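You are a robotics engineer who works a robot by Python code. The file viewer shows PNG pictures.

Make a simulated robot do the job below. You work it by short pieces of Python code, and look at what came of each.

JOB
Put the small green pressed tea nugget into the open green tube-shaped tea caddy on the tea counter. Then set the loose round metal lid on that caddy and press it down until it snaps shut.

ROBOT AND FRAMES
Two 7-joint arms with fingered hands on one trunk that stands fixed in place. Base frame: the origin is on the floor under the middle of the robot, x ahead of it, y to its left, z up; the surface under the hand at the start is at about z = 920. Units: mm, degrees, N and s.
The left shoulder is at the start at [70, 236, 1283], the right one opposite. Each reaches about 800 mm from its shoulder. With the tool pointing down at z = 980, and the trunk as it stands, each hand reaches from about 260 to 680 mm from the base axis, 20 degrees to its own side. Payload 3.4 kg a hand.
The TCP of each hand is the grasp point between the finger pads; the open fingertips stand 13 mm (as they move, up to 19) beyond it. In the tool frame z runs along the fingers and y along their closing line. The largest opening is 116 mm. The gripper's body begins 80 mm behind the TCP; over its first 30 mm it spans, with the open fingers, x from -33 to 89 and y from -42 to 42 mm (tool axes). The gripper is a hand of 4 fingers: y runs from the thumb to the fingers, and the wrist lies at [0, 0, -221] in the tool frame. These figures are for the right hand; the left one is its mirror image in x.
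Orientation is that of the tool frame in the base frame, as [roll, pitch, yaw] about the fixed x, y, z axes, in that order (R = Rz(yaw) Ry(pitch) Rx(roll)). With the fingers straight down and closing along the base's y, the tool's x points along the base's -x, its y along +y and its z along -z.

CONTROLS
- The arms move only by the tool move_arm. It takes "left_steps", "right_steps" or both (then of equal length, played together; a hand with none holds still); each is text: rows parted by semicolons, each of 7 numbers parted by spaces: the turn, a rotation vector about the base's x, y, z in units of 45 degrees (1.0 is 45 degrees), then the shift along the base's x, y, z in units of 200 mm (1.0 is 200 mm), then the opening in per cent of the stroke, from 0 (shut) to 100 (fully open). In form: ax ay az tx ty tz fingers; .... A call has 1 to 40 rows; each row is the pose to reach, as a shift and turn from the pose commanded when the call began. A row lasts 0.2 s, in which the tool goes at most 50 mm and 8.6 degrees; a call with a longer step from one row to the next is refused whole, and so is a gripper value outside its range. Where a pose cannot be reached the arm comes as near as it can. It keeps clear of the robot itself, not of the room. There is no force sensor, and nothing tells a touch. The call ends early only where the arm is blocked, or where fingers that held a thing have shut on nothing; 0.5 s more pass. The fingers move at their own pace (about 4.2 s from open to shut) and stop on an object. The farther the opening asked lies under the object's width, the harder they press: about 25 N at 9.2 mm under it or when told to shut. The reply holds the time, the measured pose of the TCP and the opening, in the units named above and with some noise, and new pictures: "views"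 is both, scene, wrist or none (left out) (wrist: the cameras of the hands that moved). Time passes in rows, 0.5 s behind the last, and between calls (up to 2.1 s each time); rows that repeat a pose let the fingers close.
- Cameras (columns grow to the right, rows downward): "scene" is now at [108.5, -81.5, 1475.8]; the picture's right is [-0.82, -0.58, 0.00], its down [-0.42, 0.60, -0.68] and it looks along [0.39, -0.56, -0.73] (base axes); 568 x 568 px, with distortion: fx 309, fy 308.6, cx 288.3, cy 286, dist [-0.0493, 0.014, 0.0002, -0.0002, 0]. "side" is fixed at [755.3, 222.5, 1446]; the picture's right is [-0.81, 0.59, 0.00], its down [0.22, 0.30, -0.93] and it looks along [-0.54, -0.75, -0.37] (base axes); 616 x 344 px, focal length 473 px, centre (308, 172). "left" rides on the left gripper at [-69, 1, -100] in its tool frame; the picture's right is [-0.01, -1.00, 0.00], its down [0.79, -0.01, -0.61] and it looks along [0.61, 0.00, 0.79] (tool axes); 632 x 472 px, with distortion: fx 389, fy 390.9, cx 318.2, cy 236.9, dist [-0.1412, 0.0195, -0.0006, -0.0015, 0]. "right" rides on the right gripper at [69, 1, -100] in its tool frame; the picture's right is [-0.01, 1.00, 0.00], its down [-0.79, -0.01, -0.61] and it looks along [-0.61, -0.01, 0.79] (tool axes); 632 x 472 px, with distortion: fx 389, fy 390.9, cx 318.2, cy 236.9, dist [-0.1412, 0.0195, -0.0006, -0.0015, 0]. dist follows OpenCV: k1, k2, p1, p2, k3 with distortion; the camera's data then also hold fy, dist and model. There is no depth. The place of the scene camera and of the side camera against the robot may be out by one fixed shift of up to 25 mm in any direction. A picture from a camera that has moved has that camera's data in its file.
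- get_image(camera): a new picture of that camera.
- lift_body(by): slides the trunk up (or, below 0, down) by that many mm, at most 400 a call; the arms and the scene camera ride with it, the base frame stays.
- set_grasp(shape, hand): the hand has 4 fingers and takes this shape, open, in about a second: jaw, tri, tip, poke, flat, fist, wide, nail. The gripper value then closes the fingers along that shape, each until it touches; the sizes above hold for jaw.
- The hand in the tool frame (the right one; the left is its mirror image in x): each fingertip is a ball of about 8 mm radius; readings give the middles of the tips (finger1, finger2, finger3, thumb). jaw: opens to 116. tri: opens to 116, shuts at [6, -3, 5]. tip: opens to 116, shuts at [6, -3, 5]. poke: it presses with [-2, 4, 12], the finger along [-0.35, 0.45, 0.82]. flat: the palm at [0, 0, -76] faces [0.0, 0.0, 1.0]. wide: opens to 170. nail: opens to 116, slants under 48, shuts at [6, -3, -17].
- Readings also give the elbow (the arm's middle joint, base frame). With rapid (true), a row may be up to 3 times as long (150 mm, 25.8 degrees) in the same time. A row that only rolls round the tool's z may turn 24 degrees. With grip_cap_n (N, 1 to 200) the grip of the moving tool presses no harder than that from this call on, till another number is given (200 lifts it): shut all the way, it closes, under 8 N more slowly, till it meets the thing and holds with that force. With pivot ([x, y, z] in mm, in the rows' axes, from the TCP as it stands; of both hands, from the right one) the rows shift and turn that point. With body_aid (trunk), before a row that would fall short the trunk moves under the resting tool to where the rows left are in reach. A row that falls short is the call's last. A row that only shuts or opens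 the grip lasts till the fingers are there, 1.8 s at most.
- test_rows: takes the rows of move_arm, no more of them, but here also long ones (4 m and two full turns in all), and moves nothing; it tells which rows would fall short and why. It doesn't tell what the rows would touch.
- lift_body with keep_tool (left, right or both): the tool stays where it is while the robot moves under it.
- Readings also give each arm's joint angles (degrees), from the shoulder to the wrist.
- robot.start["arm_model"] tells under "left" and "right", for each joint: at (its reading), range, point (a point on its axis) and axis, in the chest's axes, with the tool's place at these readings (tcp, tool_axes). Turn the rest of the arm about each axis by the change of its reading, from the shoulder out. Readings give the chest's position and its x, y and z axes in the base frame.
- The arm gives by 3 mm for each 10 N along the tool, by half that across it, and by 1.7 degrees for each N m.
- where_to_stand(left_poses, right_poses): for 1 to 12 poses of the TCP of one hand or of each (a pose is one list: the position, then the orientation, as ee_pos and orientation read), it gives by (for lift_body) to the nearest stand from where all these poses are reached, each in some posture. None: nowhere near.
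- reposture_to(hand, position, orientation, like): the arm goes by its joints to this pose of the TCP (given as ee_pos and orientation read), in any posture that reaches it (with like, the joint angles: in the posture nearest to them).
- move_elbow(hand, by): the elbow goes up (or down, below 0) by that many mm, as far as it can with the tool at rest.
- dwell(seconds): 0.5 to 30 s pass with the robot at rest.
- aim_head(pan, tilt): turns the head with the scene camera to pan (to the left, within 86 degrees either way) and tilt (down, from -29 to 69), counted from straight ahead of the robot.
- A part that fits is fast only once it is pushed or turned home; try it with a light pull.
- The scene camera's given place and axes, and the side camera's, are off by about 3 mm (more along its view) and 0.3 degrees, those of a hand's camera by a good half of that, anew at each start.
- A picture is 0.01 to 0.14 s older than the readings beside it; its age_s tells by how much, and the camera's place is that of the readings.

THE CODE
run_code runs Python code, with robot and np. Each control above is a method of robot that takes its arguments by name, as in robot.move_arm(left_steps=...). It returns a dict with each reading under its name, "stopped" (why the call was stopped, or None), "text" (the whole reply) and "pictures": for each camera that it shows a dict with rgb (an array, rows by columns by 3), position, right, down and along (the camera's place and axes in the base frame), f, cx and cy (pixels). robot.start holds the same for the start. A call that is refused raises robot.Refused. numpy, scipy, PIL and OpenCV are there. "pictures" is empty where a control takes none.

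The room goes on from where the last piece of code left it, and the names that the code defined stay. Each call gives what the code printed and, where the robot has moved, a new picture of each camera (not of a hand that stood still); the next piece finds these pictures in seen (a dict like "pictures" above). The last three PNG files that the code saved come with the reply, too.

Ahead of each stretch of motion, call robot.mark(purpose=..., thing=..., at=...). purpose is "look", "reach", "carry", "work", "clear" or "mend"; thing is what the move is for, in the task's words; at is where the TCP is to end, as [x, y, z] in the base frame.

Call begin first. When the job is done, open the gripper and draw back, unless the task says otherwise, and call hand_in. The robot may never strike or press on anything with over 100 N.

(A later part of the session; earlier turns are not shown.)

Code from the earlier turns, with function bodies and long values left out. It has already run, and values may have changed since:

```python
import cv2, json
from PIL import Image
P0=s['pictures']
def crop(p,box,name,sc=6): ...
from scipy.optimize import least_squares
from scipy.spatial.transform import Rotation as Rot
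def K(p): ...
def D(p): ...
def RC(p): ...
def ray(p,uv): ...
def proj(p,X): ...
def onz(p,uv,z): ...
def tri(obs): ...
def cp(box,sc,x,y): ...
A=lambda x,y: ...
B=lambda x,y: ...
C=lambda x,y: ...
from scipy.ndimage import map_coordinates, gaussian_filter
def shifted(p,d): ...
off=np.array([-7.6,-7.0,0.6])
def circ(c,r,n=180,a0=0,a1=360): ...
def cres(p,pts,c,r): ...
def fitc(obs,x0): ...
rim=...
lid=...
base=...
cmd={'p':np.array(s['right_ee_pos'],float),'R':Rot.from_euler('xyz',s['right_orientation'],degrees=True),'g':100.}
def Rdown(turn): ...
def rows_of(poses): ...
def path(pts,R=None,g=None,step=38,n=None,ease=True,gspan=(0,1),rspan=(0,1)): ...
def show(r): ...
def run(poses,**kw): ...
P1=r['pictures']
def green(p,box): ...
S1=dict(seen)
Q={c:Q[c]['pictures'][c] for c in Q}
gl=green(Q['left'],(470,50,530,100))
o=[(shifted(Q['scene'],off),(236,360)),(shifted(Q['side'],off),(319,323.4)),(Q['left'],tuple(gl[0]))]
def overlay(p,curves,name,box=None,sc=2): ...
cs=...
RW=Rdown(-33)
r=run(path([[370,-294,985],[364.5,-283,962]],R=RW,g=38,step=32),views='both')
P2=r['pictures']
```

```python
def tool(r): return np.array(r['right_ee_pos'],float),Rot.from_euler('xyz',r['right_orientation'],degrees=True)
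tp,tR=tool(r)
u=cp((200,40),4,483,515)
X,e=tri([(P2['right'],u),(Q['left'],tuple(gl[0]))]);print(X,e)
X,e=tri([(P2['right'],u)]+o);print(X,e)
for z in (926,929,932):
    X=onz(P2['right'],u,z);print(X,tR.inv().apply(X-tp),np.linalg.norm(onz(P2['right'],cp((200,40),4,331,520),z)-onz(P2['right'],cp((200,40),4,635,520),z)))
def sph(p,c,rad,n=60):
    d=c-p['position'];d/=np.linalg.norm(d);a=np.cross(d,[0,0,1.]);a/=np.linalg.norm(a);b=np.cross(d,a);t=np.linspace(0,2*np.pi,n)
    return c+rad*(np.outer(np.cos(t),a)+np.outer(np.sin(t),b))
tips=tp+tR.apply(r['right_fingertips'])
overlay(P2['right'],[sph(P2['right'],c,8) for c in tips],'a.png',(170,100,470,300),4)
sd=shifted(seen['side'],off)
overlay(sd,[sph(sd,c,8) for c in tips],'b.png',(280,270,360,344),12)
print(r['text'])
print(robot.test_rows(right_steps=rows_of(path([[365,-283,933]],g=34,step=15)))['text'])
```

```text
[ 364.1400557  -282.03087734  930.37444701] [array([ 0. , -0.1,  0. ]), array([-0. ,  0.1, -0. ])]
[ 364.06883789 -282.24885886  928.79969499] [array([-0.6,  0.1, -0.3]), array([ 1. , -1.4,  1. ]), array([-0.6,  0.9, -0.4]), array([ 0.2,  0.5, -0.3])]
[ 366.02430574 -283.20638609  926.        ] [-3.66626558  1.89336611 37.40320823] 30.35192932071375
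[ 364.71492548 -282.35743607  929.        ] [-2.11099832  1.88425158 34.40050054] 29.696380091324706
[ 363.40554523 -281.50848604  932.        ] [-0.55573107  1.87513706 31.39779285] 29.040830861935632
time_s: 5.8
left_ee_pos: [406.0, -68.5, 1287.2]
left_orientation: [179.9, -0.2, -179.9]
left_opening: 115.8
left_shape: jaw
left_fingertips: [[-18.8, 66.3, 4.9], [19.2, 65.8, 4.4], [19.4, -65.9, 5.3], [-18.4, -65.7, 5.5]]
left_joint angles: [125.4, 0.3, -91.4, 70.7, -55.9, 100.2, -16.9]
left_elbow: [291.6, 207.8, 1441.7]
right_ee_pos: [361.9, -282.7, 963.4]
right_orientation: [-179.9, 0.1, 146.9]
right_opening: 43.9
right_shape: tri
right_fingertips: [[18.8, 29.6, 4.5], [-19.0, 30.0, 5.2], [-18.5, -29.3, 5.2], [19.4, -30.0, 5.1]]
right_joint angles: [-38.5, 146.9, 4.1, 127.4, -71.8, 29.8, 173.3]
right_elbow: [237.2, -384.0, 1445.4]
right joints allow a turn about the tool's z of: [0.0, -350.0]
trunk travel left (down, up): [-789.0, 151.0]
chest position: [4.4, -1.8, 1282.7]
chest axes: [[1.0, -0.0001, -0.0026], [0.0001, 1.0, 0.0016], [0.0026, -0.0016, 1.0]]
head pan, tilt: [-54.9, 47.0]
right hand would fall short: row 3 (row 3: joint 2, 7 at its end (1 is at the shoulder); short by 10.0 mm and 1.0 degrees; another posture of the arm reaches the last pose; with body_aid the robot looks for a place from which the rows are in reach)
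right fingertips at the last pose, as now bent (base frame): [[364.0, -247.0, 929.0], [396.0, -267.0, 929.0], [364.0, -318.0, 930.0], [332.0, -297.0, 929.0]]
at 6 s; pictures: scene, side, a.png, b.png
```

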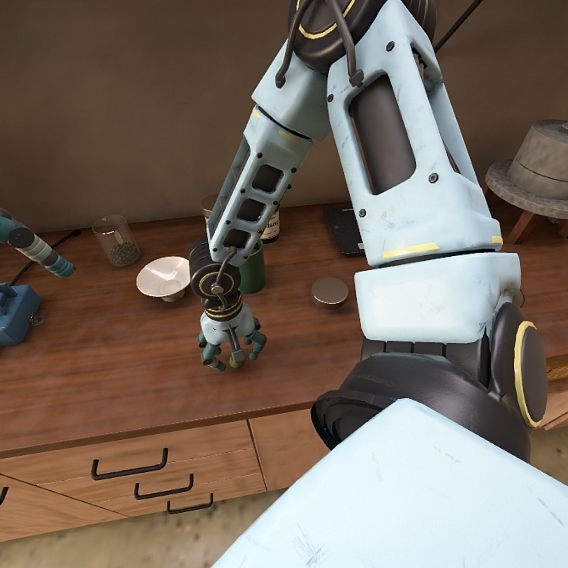

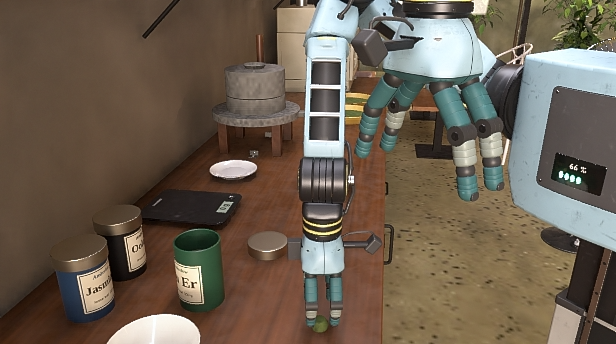

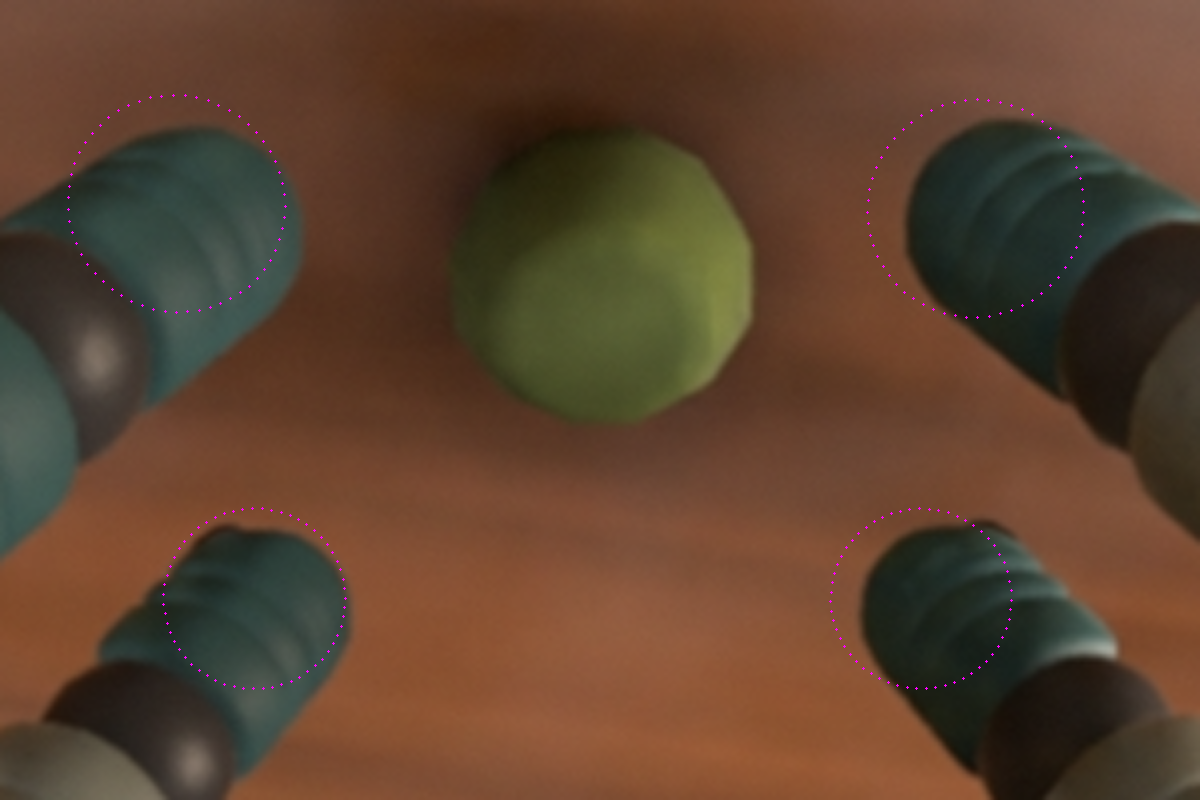

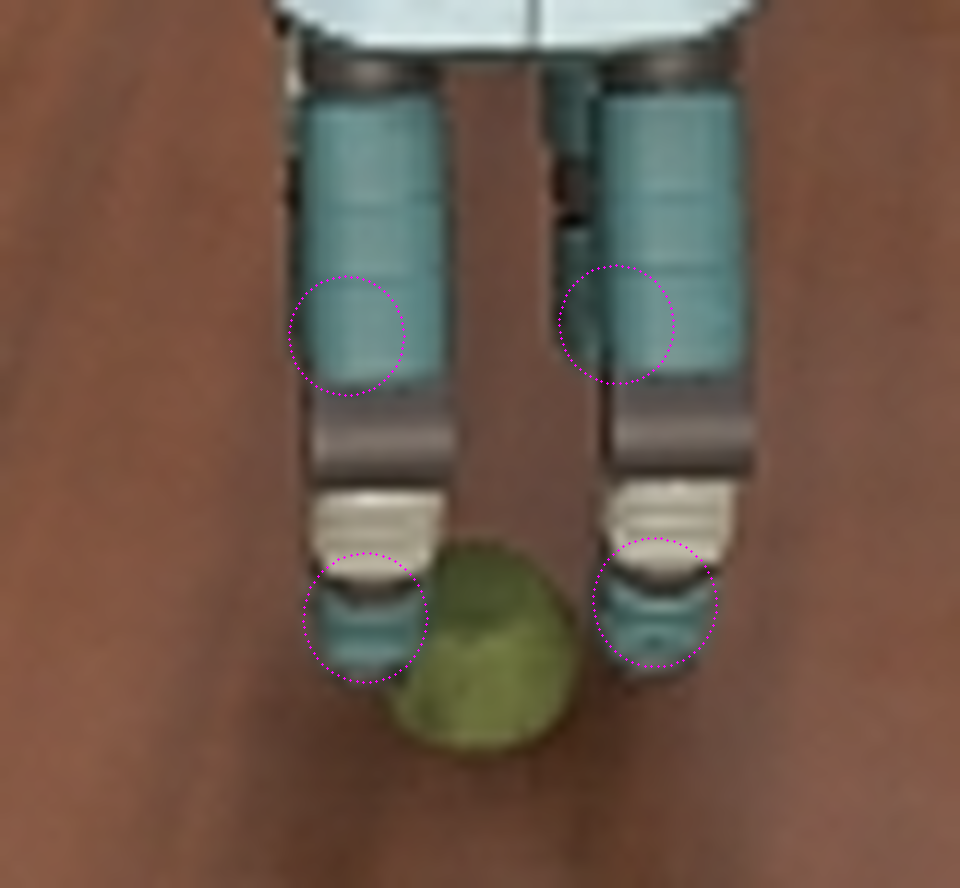

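```python
def hc(p): return shifted(p,-1.8*np.array(p['right'])-0.7*np.array(p['down']))
X,e=tri([(hc(P2['right']),u),(Q['left'],tuple(gl[0]))]);print(X,e)
for z in (928,930): print(onz(hc(P2['right']),u,z))
E=lambda x,y:cp((0,0),2,x,y)
base2=[(hc(P0['right']),base[0][1]),(hc(P1['right']),[E(607,565),E(540,577),E(680,579),E(505,600),E(715,601)])]
print(fitc(base2,[487,-467,920,38]))
nug=np.array([363.2,-283.7,930])
for th in (-33,-20,-10,0,10):
    R_=Rdown(th);t_=nug-R_.apply([19,0,0]);t_[2]=934
    ps=path([[t_[0],t_[1],955],t_],R=R_,g=36,step=15)
    ps+= [((t_[0],t_[1],1080),R_,20),((487,-467,1080),R_,20),((487,-467,1045),R_,20),((303,-542,1080),R_,20),((303,-542,935),R_,20)]
    print(th,t_,robot.test_rows(right_steps=rows_of(ps))['text'].split('\n')[0])
```

```text
[ 363.54300549 -283.57317441  927.71817668] [array([-0.1,  0.2, -0.1]), array([ 0.1, -0.2,  0.1])]
[ 363.50851533 -283.71411921  928.        ]
[ 362.63559516 -283.14815253  930.        ]
(array([ 488.9, -470.6,  919.8,   40.2]), np.float64(0.96))
-33 [ 379.13474079 -294.04814167  934.        ] every row is in reach
-20 [ 381.05415979 -290.19838272  934.        ] every row is in reach
-10 [ 381.91134731 -286.99931538  934.        ] every row is in reach
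0 [ 382.2 -283.7  934. ] every row is in reach
10 [ 381.91134731 -280.40068462  934.        ] every row is in reach
at 6 s; pictures: scene, side
```

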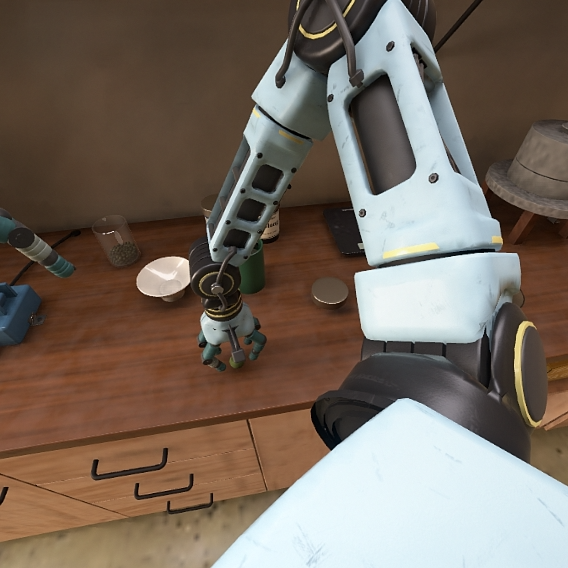

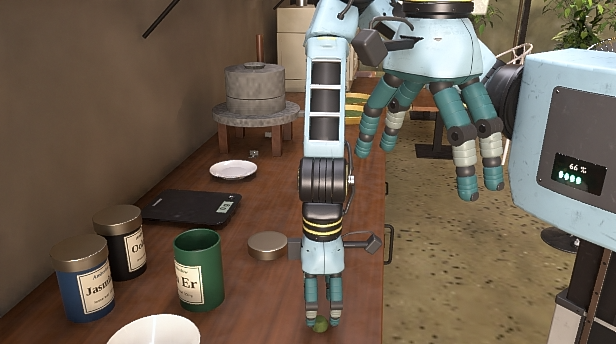

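```python
RW=Rdown(-15);t_=nug-RW.apply([19,0,0])+[1,0,0];t_[2]=933.5
robot.mark(purpose='reach',thing='small green pressed tea nugget',at=[float(v) for v in t_])
r=run(path([[t_[0],t_[1],955],t_],R=RW,g=36,step=15),views='both')
P3=r['pictures'];tp,tR=tool(r)
print(tR.inv().apply(nug-tp))
crop(P3['right'],(200,40,440,280),'a.png',4)
```

```text
stopped None
time_s 7.3
right_ee_pos [380.9, -287.0, 933.6]
right_orientation [179.9, 0.1, 165.3]
right_opening 43.0
right_fingertips [[19.5, 29.1, 4.6], [-19.1, 28.8, 4.8], [-18.8, -28.9, 5.1], [18.8, -29.6, 4.4]]
right_joint angles [-49.3, 135.8, 13.2, 120.7, -83.1, 38.2, 158.2]
right_elbow [242.6, -422.9, 1391.7]
cmd [ 382.6 -288.6  933.5]
[17.96429627 -1.30575852  3.56637829]
at 7 s; pictures: scene, right, side, a.png
```

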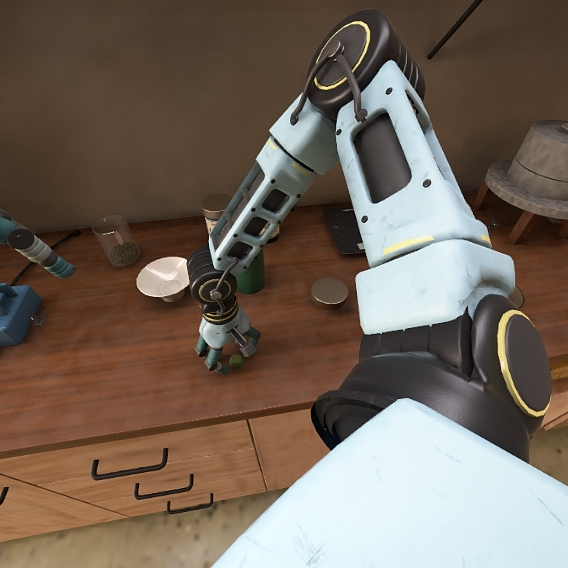

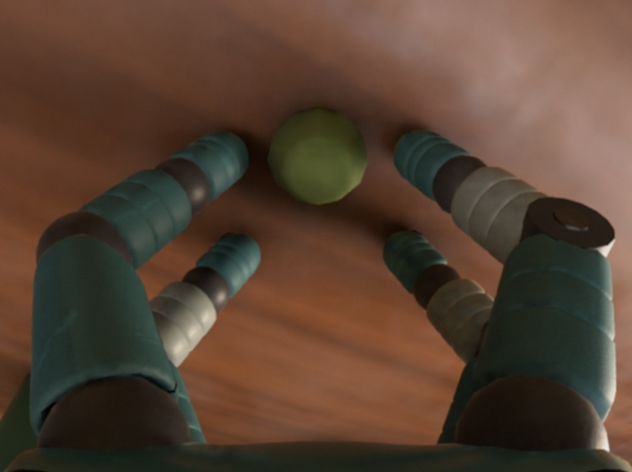

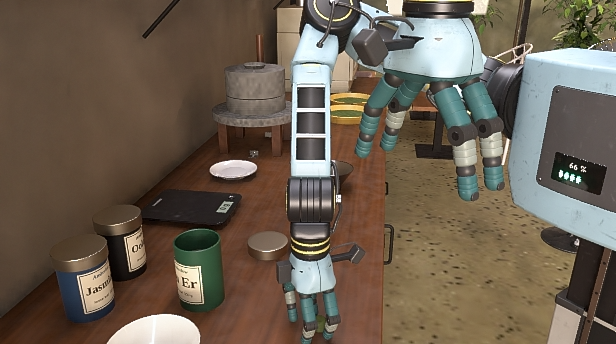

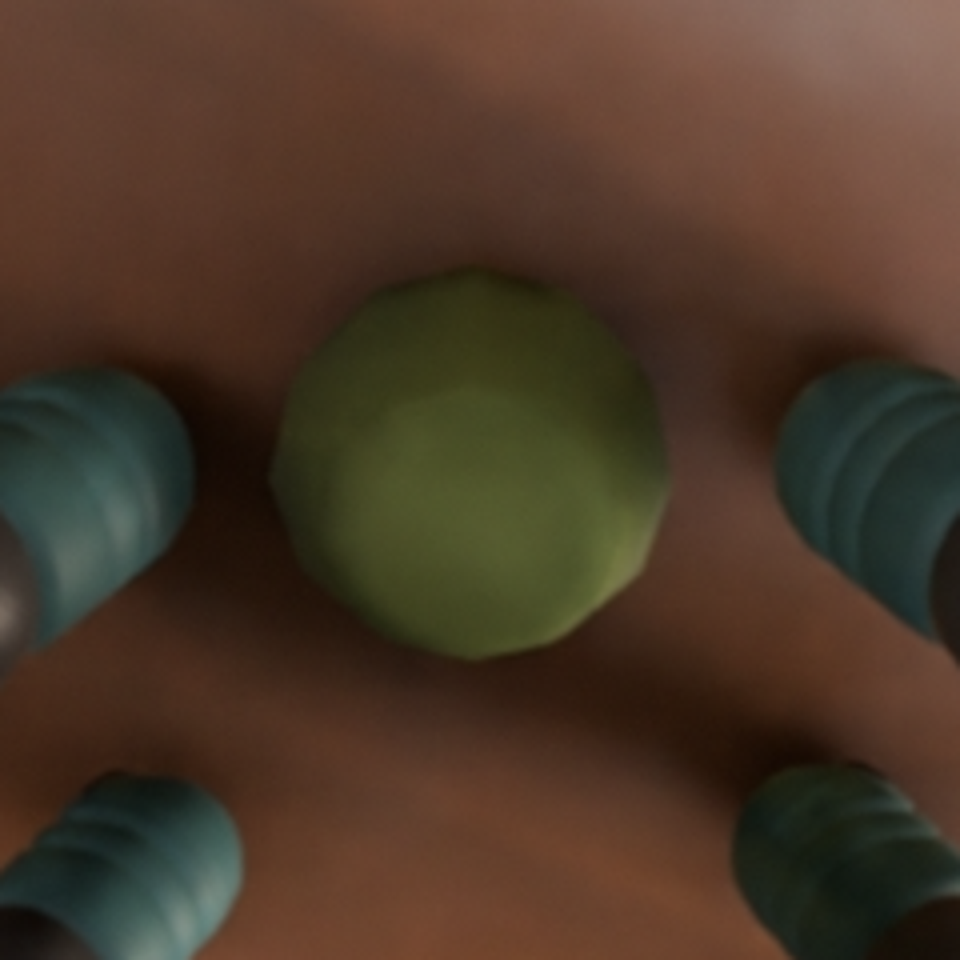

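```python
r=run([(cmd['p'],cmd['R'],0)],grip_cap_n=8,views='wrist')
```

```text
stopped None
time_s 9.8
right_ee_pos [380.9, -287.1, 933.7]
right_orientation [179.9, 0.1, 165.3]
right_opening 16.1
right_fingertips [[19.5, 19.8, 5.1], [-18.4, 3.6, 3.0], [-19.0, -7.5, 4.3], [19.2, -20.7, 4.6]]
right_joint angles [-49.3, 135.8, 13.1, 120.7, -83.1, 38.2, 158.2]
right_elbow [242.6, -422.9, 1391.7]
cmd [ 382.6 -288.6  933.5]
at 10 s; pictures: scene, right, side
```

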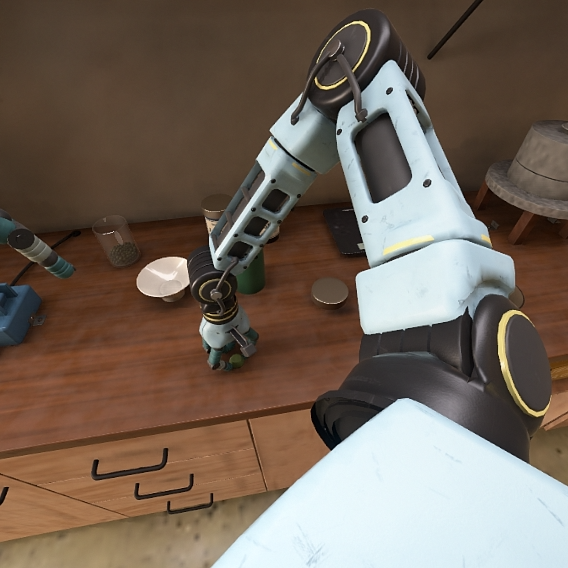

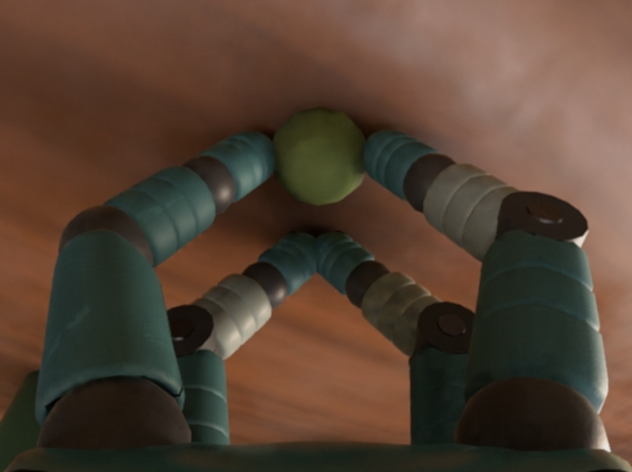

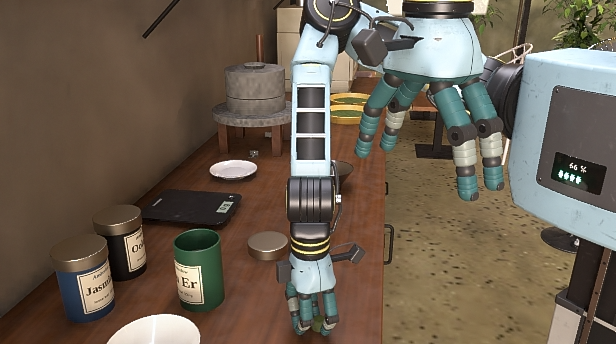

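```python
cad=np.array([489,-470.3,1040])
t_=cad-RW.apply([15,0,0])+[1,-1,0];t_[2]=1078
robot.mark(purpose='carry',thing='small green pressed tea nugget',at=[float(t_[0]),float(t_[1]),1056])
p0=cmd['p']
ps=path([p0+[0,0,120],p0+[0,0,200],t_+[-25,45,25],t_],step=40)
print(np.array([np.r_[q[0],np.linalg.norm(q[0][:2]-cad[:2])] for q in ps]).round())
r=run(ps,views='both');P4=r['pictures'];r4=r
```

```text
[[ 383. -289.  949.  211.]
 [ 383. -289.  972.  210.]
 [ 384. -290. 1001.  208.]
 [ 387. -296. 1033.  202.]
 [ 396. -309. 1065.  186.]
 [ 413. -333. 1088.  157.]
 [ 433. -363. 1099.  121.]
 [ 452. -393. 1100.   86.]
 [ 470. -420. 1096.   53.]
 [ 486. -444. 1091.   27.]
 [ 497. -463. 1084.   11.]
 [ 504. -475. 1078.   16.]]
stopped None
time_s 12.8
right_ee_pos [502.1, -473.5, 1079.9]
right_orientation [179.8, 0.0, 165.3]
right_opening 16.2
right_fingertips [[19.5, 19.8, 5.1], [-18.4, 3.6, 3.0], [-19.0, -7.5, 4.3], [19.2, -20.7, 4.6]]
right_joint angles [-43.0, 127.1, 19.0, 75.9, -55.1, 70.2, 104.6]
right_elbow [204.9, -447.7, 1388.0]
cmd [ 504.5 -475.2 1078. ]
at 13 s; pictures: scene, right, side
```

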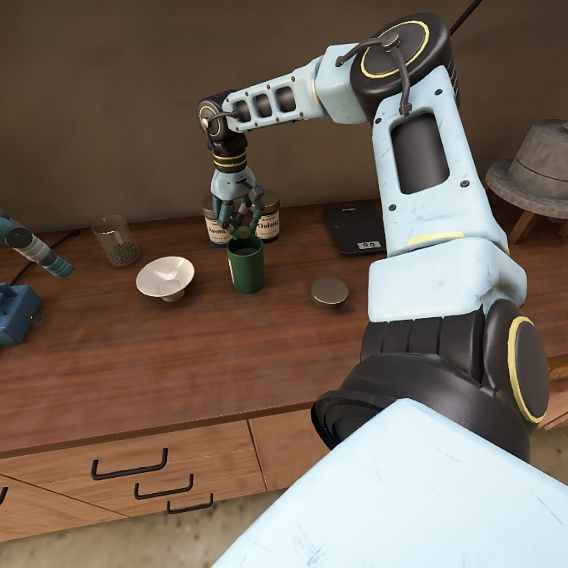

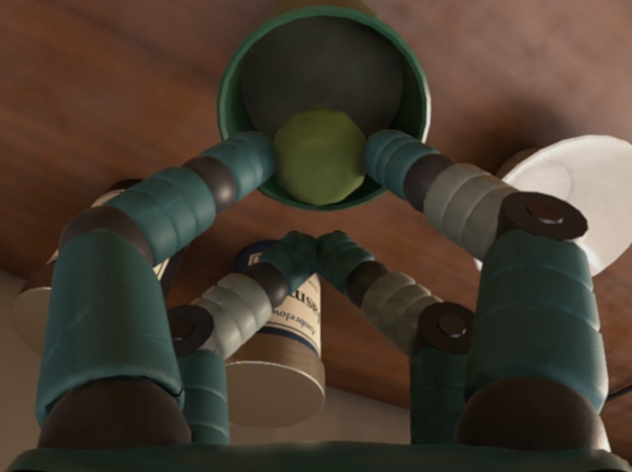

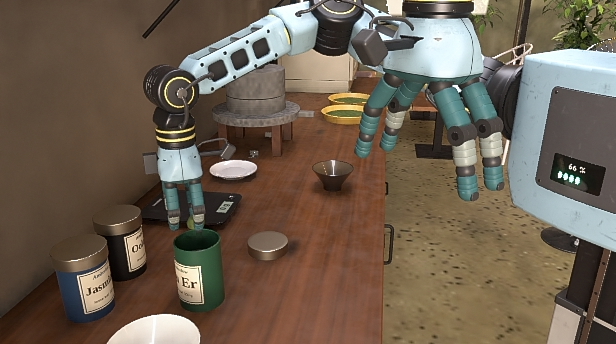

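```python
overlay(hc(P4['right']),[circ(cad,40.2,72)],'a.png',(200,0,450,230),4)
crop(P4['right'],(200,0,450,230),'b.png',4)
```

```text
at 13 s; pictures: a.png, b.png
```

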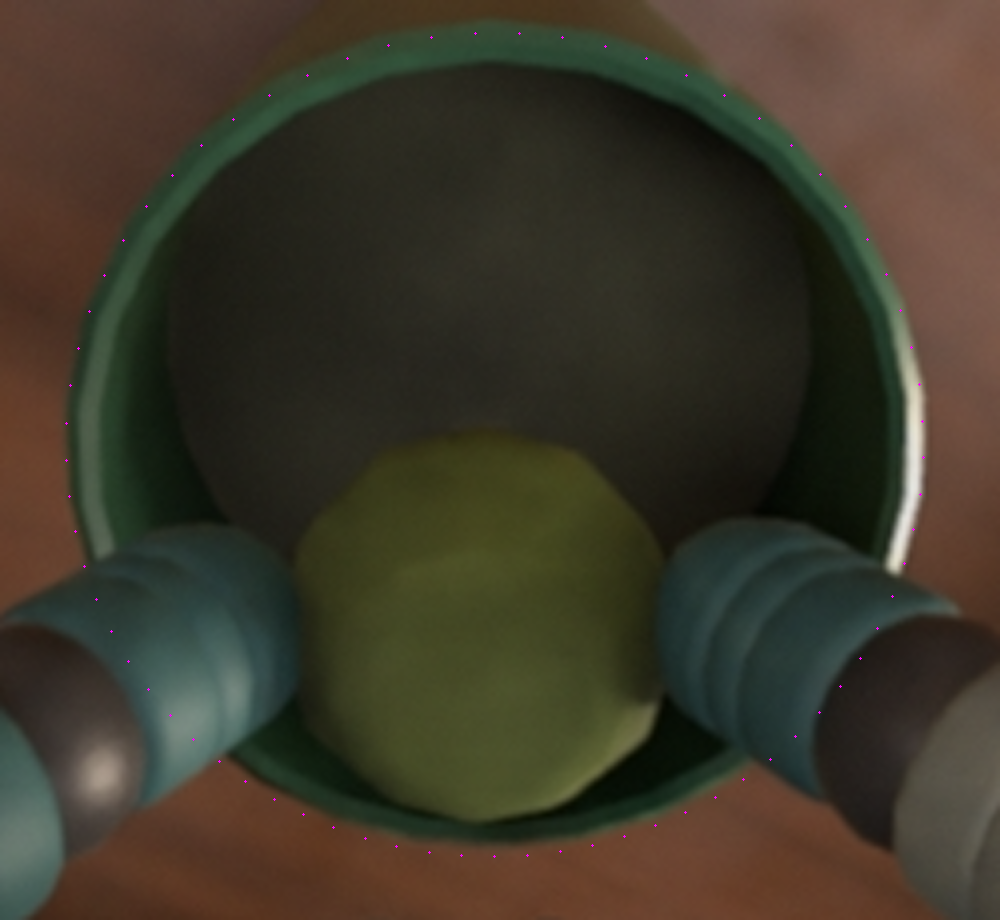

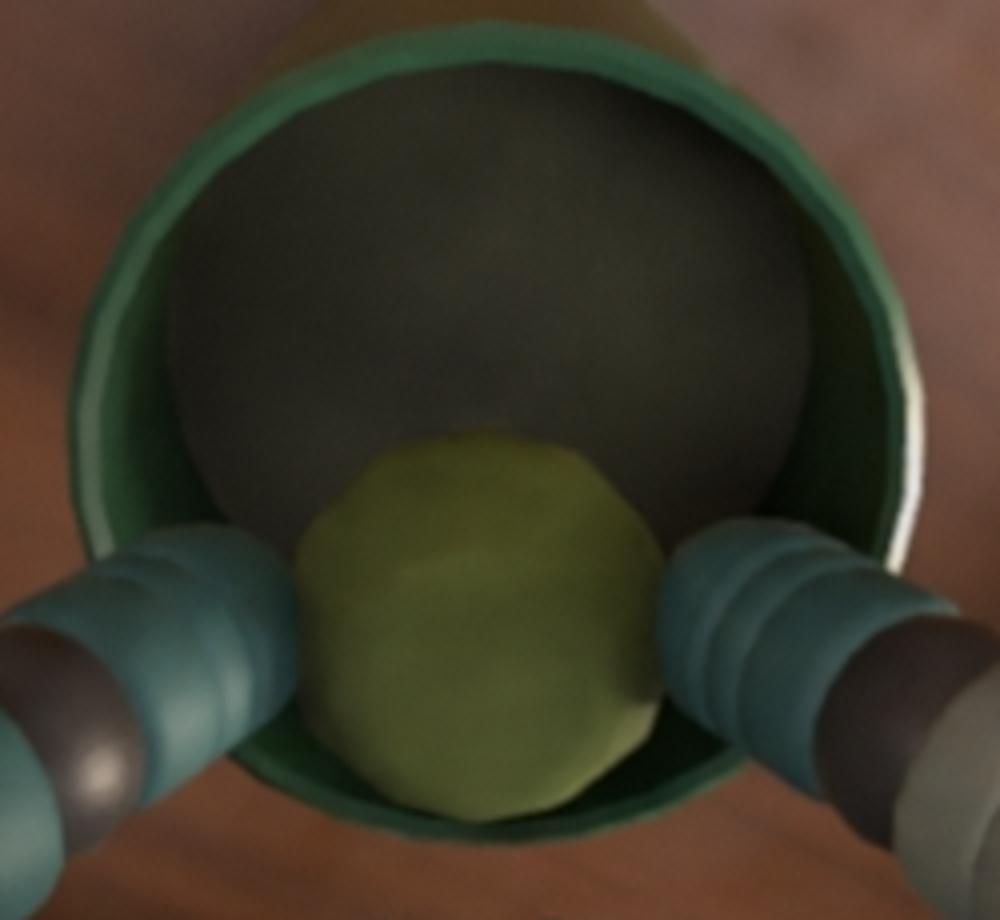

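```python
F=lambda x,y:cp((200,0),4,x,y)
rim4=[F(497,21),F(68,430),F(925,425),F(500,843),F(235,756),F(750,761),F(215,122),F(770,117),F(860,220),F(132,220)]
x=fitc([(hc(P4['right']),rim4),(hc(P0['right']),rim[0][1])],[489,-470,1040,40]);print(x)
print(fitc([(P4['right'],rim4),(P0['right'],rim[0][1])],[489,-470,1040,40]))
zr=max(1040,x[0][2])
assert zr<1046
ps=path([[cmd['p'][0]-1,cmd['p'][1],zr+14]],step=14)
r=run(ps,views='wrist');P5=r['pictures'];r5=r
r=run([(cmd['p'],cmd['R'],36)],views='both');P6=r['pictures'];r6=r
Image.fromarray(P5['right']['rgb']).save('a.png')
```

```text
(array([ 488.3, -469.9, 1038.5,   40.2]), np.float64(0.52))
(array([ 489.5, -468.4, 1038.2,   40.3]), np.float64(0.61))
stopped None
time_s 13.9
right_ee_pos [502.9, -474.7, 1055.5]
right_orientation [179.9, 0.1, 165.3]
right_opening 16.2
right_fingertips [[19.5, 19.8, 5.1], [-18.4, 3.6, 3.0], [-19.0, -7.5, 4.3], [19.2, -20.7, 4.6]]
right_joint angles [-46.1, 127.0, 18.7, 76.3, -55.2, 66.7, 104.7]
right_elbow [213.8, -450.6, 1380.9]
cmd [ 503.5 -475.2 1054. ]
stopped None
time_s 15.1
right_ee_pos [502.8, -474.7, 1055.5]
right_orientation [179.9, 0.1, 165.3]
right_opening 41.6
right_fingertips [[19.5, 28.8, 4.8], [-18.9, 28.0, 5.0], [-18.7, -28.0, 4.8], [18.9, -28.8, 5.3]]
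right_joint angles [-46.1, 127.0, 18.7, 76.3, -55.2, 66.7, 104.7]
right_elbow [213.8, -450.6, 1380.9]
cmd [ 503.5 -475.2 1054. ]
at 15 s; pictures: scene, right, side, a.png
```

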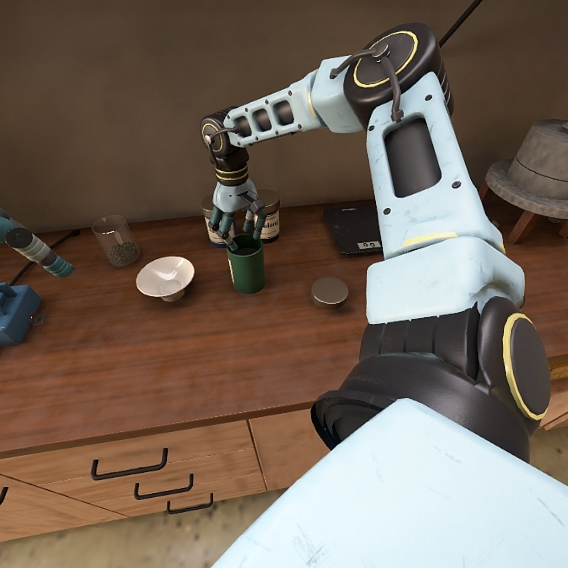

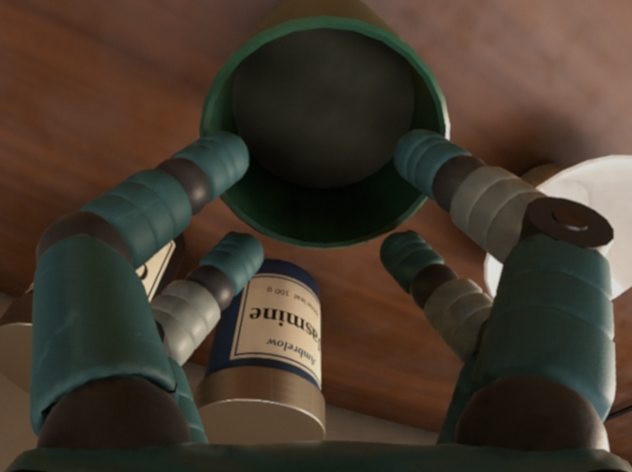

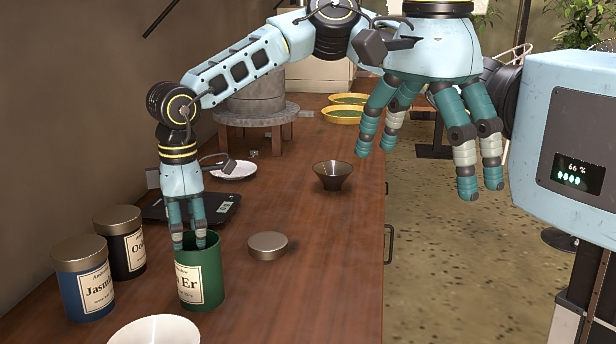

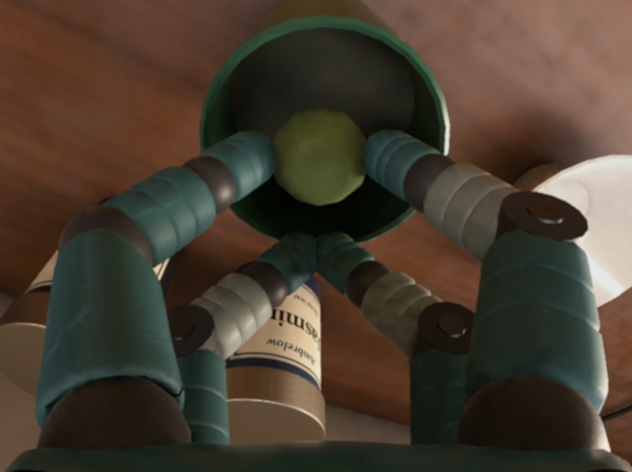

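```python
L=robot.get_image(camera='left')['pictures']['left']
def big(p,sc): return cv2.resize(np.asarray(p['rgb']),None,fx=sc,fy=sc,interpolation=cv2.INTER_CUBIC)
Image.fromarray(np.vstack([big(L,1.5)[:, :924],big(seen['side'],1.5)])).save('a.png')
crop(seen['scene'],(60,180,420,460),'b.png',3)
im=np.asarray(P6['right']['rgb'])[0:260,190:460].astype(float)
im=cv2.resize((255*(im/255)**0.6).astype(np.uint8),None,fx=4,fy=4,interpolation=cv2.INTER_CUBIC);Image.fromarray(im).save('c.png')
```

```text
at 15 s; pictures: a.png, b.png, c.png
```

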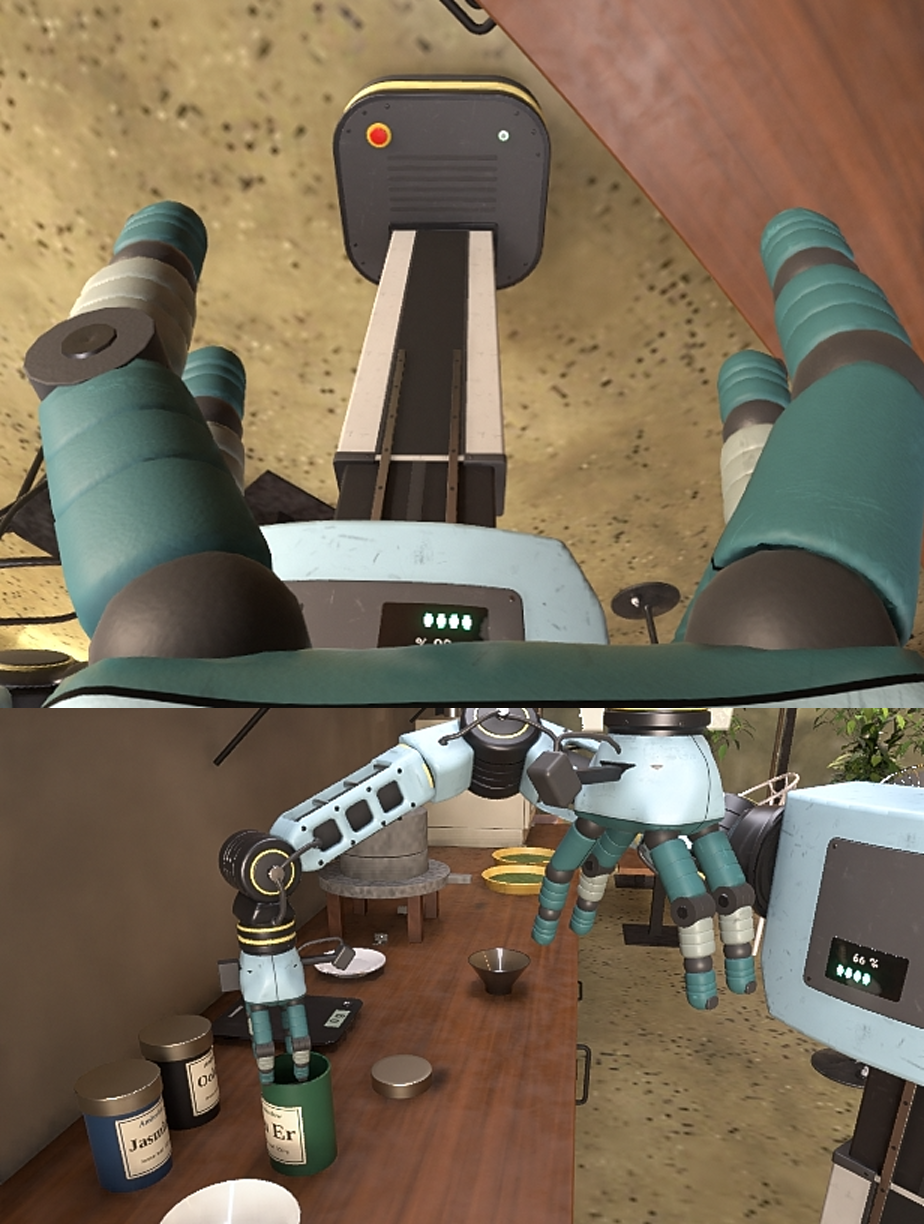

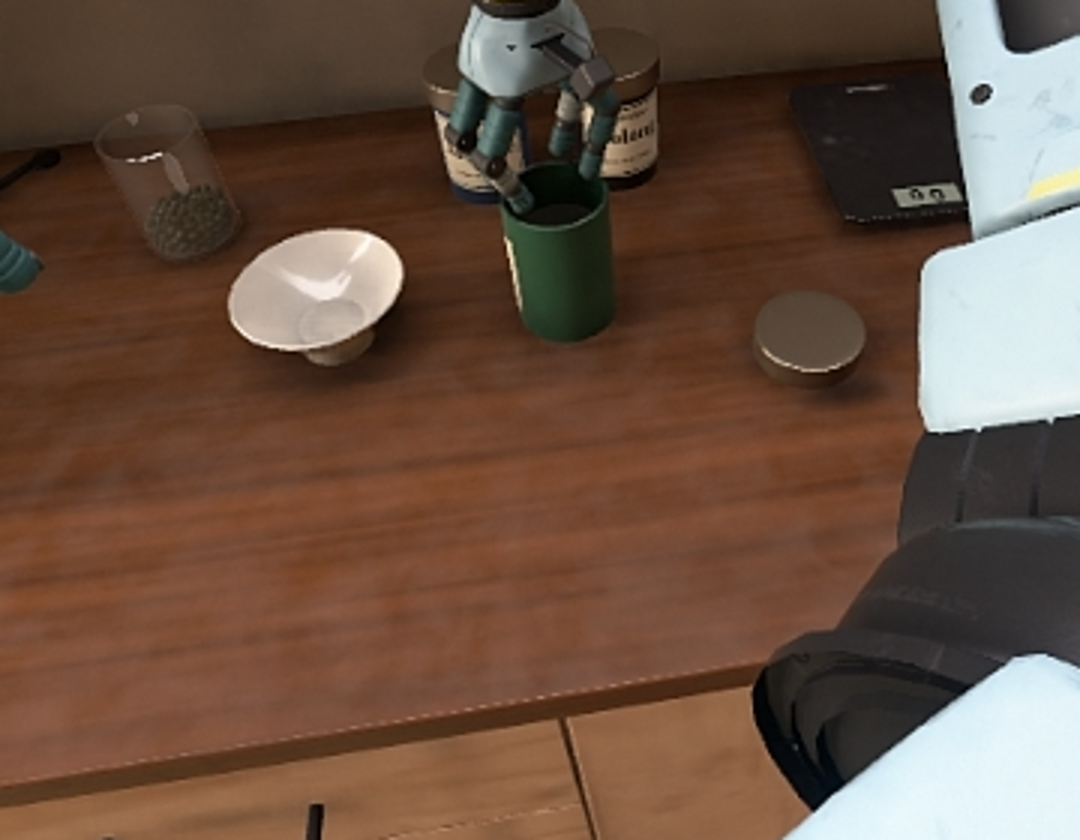

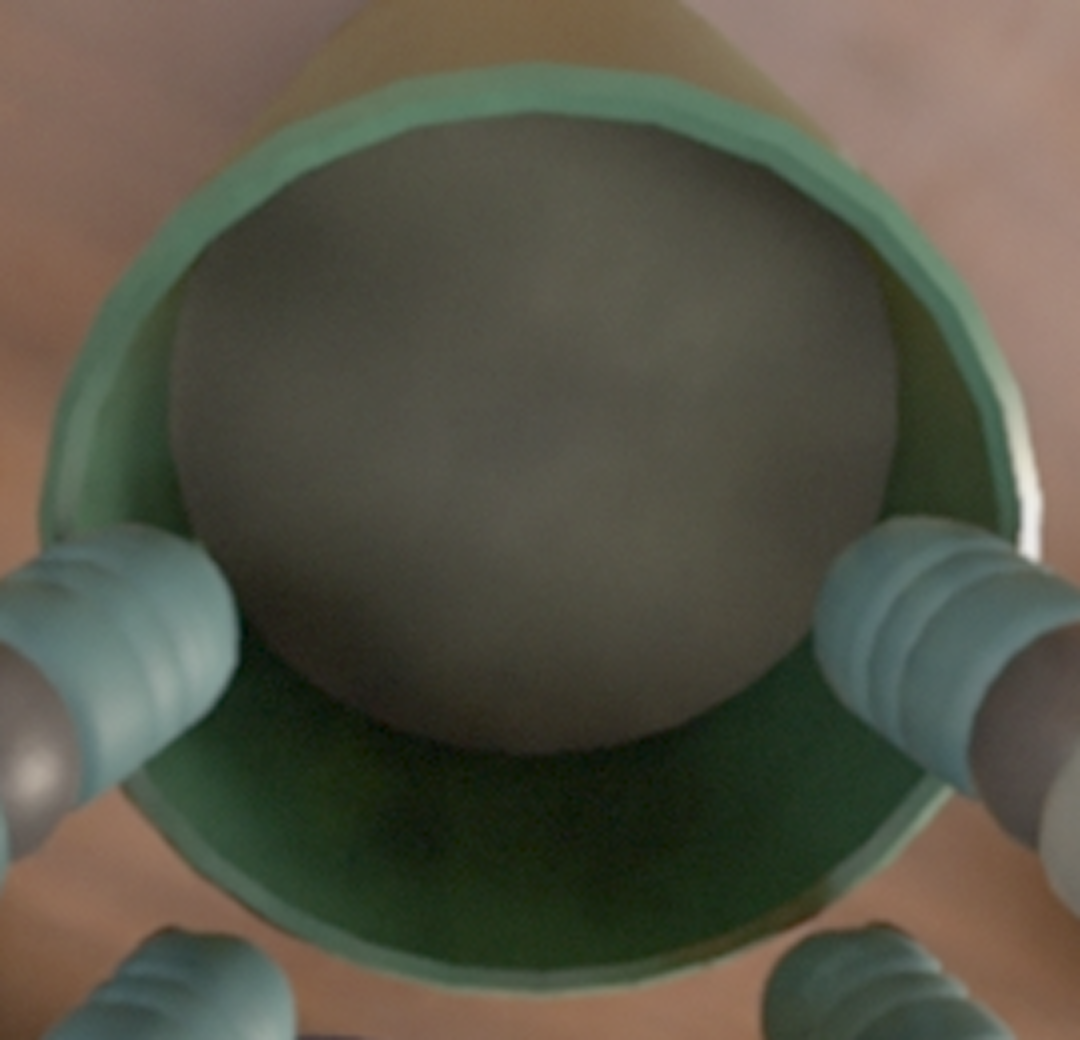

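```python
G=lambda x,y:cp((190,0),4,x,y)
rim6=[G(540,63),G(40,520),G(1041,520),G(535,996),G(290,935),G(790,935),G(165,848),G(905,848),G(215,175),G(860,170),G(100,308),G(975,308)]
x=fitc([(hc(P4['right']),rim4),(hc(P6['right']),rim6),(hc(P0['right']),rim[0][1])],[489,-470,1040,40]);print(x)
print(fitc([(hc(P4['right']),rim4),(hc(P6['right']),rim6)],[489,-470,1040,40]))
def fitz(obs,z,x0):
    f=lambda x:np.concatenate([[ (np.linalg.norm(onz(p,u,z)[:2]-x[:2])-x[2]) for u in pts] for p,pts in obs])
    r=least_squares(f,x0);return r.x.round(2),np.abs(r.fun).max().round(2)
lx=fitz([(hc(P0['right']),lid[0][1])],940,[303,-542,42]);print(lx)
lc=lx[0][:2]
robot.mark(purpose='reach',thing='loose round metal lid',at=[float(lc[0]),float(lc[1]),937])
t_=np.r_[lc+[1,-0.5],972];p0=cmd['p']
ps=path([p0+[-10,-4,50],t_+[5,2,170],t_],g=100,step=38,gspan=(0.1,1))
print(np.array([np.r_[q[0],np.linalg.norm(q[0][:2]-cad[:2])] for q in ps]).round())
r=run(ps,grip_cap_n=200)
r=robot.set_grasp(shape='jaw',hand='right');show(r);r7=r
```

```text
(array([ 488.4, -470.2, 1038.6,   40.4]), np.float64(1.2))
(array([ 485. , -469.6, 1047. ,   37.8]), np.float64(0.55))
(array([ 303.4 , -544.85,   42.61]), np.float64(1.22))
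[[ 497. -478. 1067.   11.]
 [ 480. -484. 1081.   16.]
 [ 455. -492. 1091.   40.]
 [ 425. -503. 1096.   72.]
 [ 393. -514. 1094.  106.]
 [ 361. -525. 1083.  139.]
 [ 335. -535. 1062.  167.]
 [ 318. -541. 1036.  185.]
 [ 309. -544. 1009.  194.]
 [ 305. -545.  987.  198.]
 [ 304. -545.  972.  199.]]
stopped None
time_s 17.9
right_ee_pos [302.6, -545.7, 973.2]
right_orientation [-179.9, 0.0, 165.2]
right_opening 116.2
right_fingertips [[19.3, 65.8, 5.3], [-19.5, 66.1, 4.0], [-19.4, -66.5, 5.3], [18.4, -65.8, 5.0]]
right_joint angles [18.1, 114.2, -54.1, 106.2, -73.6, 52.4, 100.4]
right_elbow [58.6, -494.9, 1377.3]
cmd [ 304.4 -545.4  972. ]
stopped None
time_s 18.8
right_ee_pos [302.6, -545.7, 973.2]
right_orientation [-179.8, 0.0, 165.2]
right_opening 116.2
right_fingertips [[19.3, 65.8, 5.3], [-19.5, 66.1, 4.0], [-19.4, -66.5, 5.3], [18.4, -65.8, 5.0]]
right_joint angles [18.1, 114.2, -54.1, 106.2, -73.6, 52.3, 100.4]
right_elbow [58.6, -494.9, 1377.3]
at 19 s; pictures: scene, right, side
```

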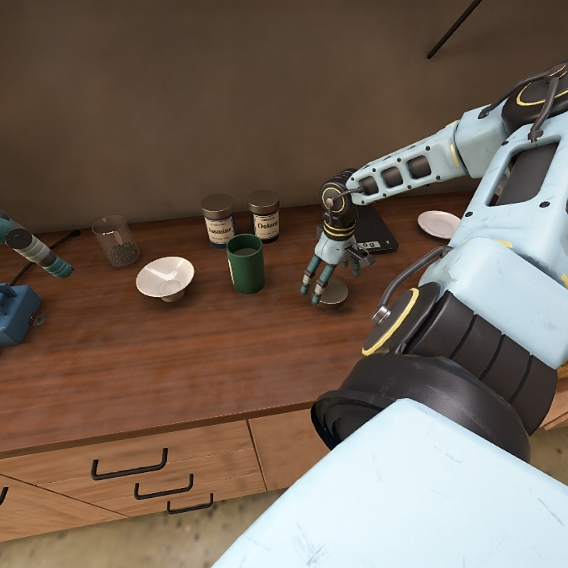

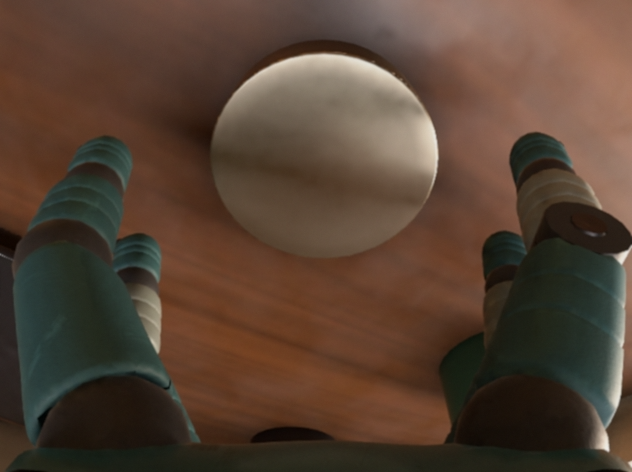

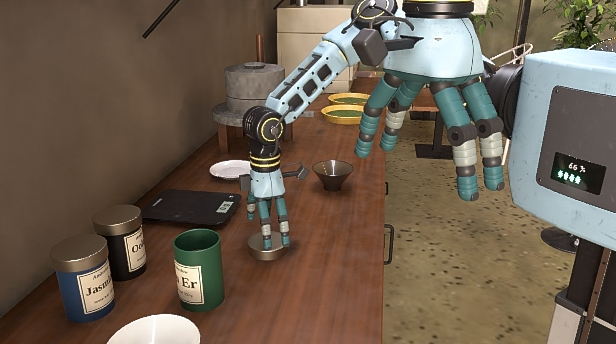

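```python
P7=dict(seen)
def edges(p,c,r,angs,w=7):
    im=gaussian_filter(np.asarray(p['rgb']).astype(float),(0.8,0.8,0));out=[]
    for a in np.radians(angs):
        d=np.array([np.cos(a),np.sin(a),0]);t=np.array([-d[1],d[0],0])
        q=proj(p,[c+r*d,c+r*d+t,c+(r+1)*d]);tt=q[1]-q[0];n=np.array([tt[1],-tt[0]]);n/=np.linalg.norm(n)
        ss=np.arange(-w,w+.01,0.25);uv=q[0]+np.outer(ss,n)
        if uv.min()<1: continue
        pr=np.stack([map_coordinates(im[...,k],[uv[:,1],uv[:,0]],order=3,prefilter=False) for k in range(3)],1)
        g=np.linalg.norm(np.gradient(pr,axis=0),axis=1);out.append(tuple(uv[np.argmax(g)]))
    return out
h7=hc(P7['right'])
x=fitz([(h7,[(210,158),(438,158),(325,257.5),(325,53)])],940,[303,-545,42]);print(x)
e7=edges(h7,np.r_[x[0][:2],940],x[0][2],np.arange(0,360,10),4)
for z in (938,940,942): print(z,fitz([(h7,e7)],z,x[0]))
print(fitc([(h7,e7[::4]),(hc(P0['right']),lid[0][1])],[303,-545,940,42]))
x=fitz([(h7,e7)],940,x[0])[0]
overlay(h7,[circ(np.r_[x[:2],940],x[2],72),circ(np.r_[x[:2],920],x[2],72)],'a.png',(190,20,460,280),4)
```

```text
(array([ 303.04, -545.22,   43.72]), np.float64(0.24))
938 (array([ 304.05, -545.53,   44.22]), np.float64(0.45))
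940 (array([ 303.02, -545.28,   43.57]), np.float64(0.45))
942 (array([ 301.99, -545.03,   42.92]), np.float64(0.44))
(array([ 303. , -545. ,  940.4,   43.1]), np.float64(1.81))
at 19 s; pictures: a.png
```

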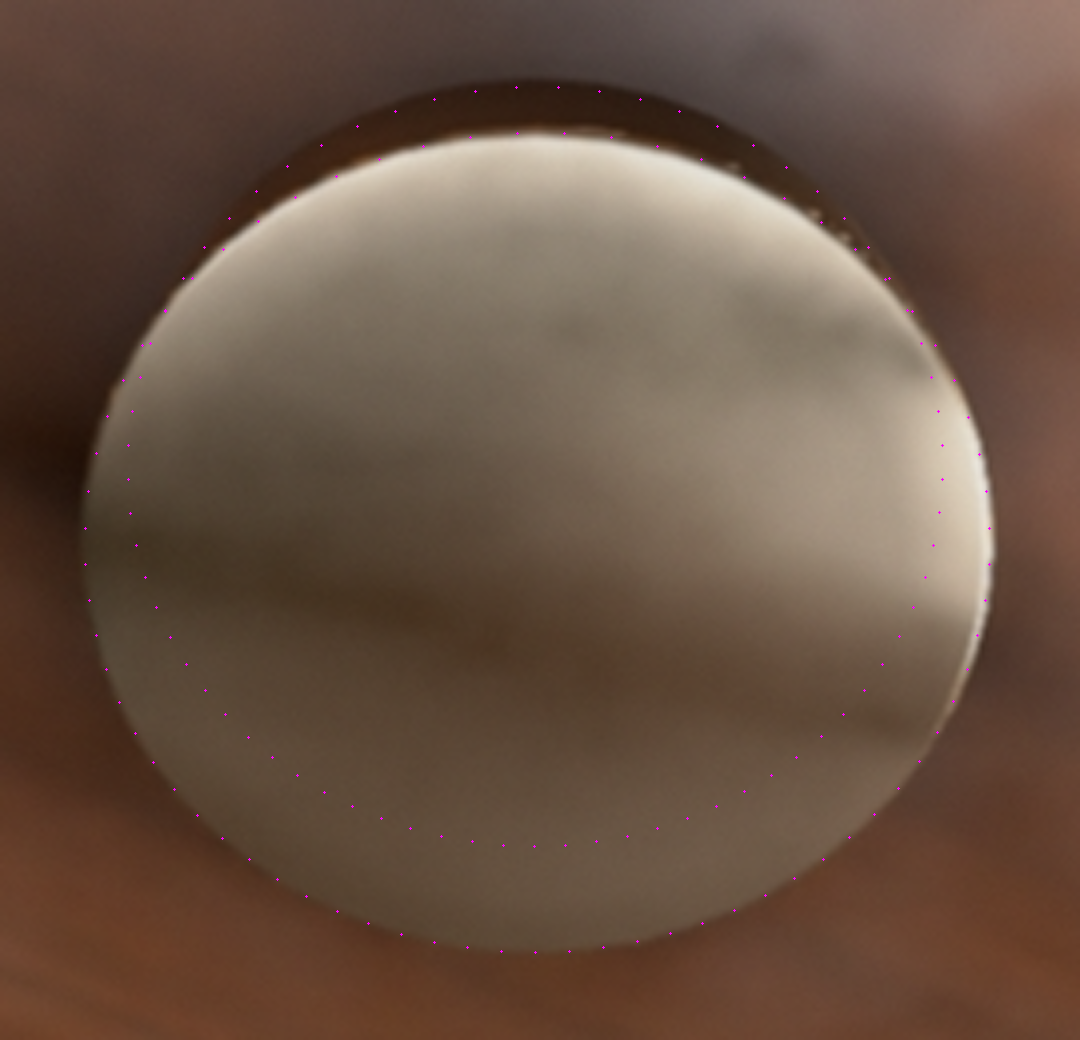

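```python
r=run(path([[304.3,-545.2,936]],g=80,step=16),views='wrist');P8=r['pictures'];r8=r
r=run([(cmd['p'],cmd['R'],55)],grip_cap_n=28,views='both');P9=r['pictures'];r9=r
Image.fromarray(P8['right']['rgb']).save('a.png')
```

```text
stopped None
time_s 19.9
right_ee_pos [303.0, -544.4, 937.6]
right_orientation [-179.8, 0.0, 165.2]
right_opening 92.8
right_fingertips [[19.4, 47.4, 7.7], [-19.0, 46.2, 5.5], [-19.1, -47.2, 6.4], [18.5, -49.9, 5.7]]
right_joint angles [15.2, 109.3, -54.7, 103.8, -77.6, 49.2, 102.3]
right_elbow [66.6, -504.6, 1353.2]
cmd [ 304.3 -545.2  936. ]
stopped None
time_s 21.6
right_ee_pos [303.1, -544.5, 937.7]
right_orientation [-179.8, 0.0, 165.2]
right_opening 70.7
right_fingertips [[19.6, 45.8, 5.1], [-19.6, 47.1, 4.7], [-18.8, -43.0, 5.1], [19.1, -40.7, 3.9]]
right_joint angles [15.2, 109.3, -54.7, 103.8, -77.6, 49.2, 102.3]
right_elbow [66.6, -504.6, 1353.2]
cmd [ 304.3 -545.2  936. ]
at 22 s; pictures: scene, right, side, a.png
```

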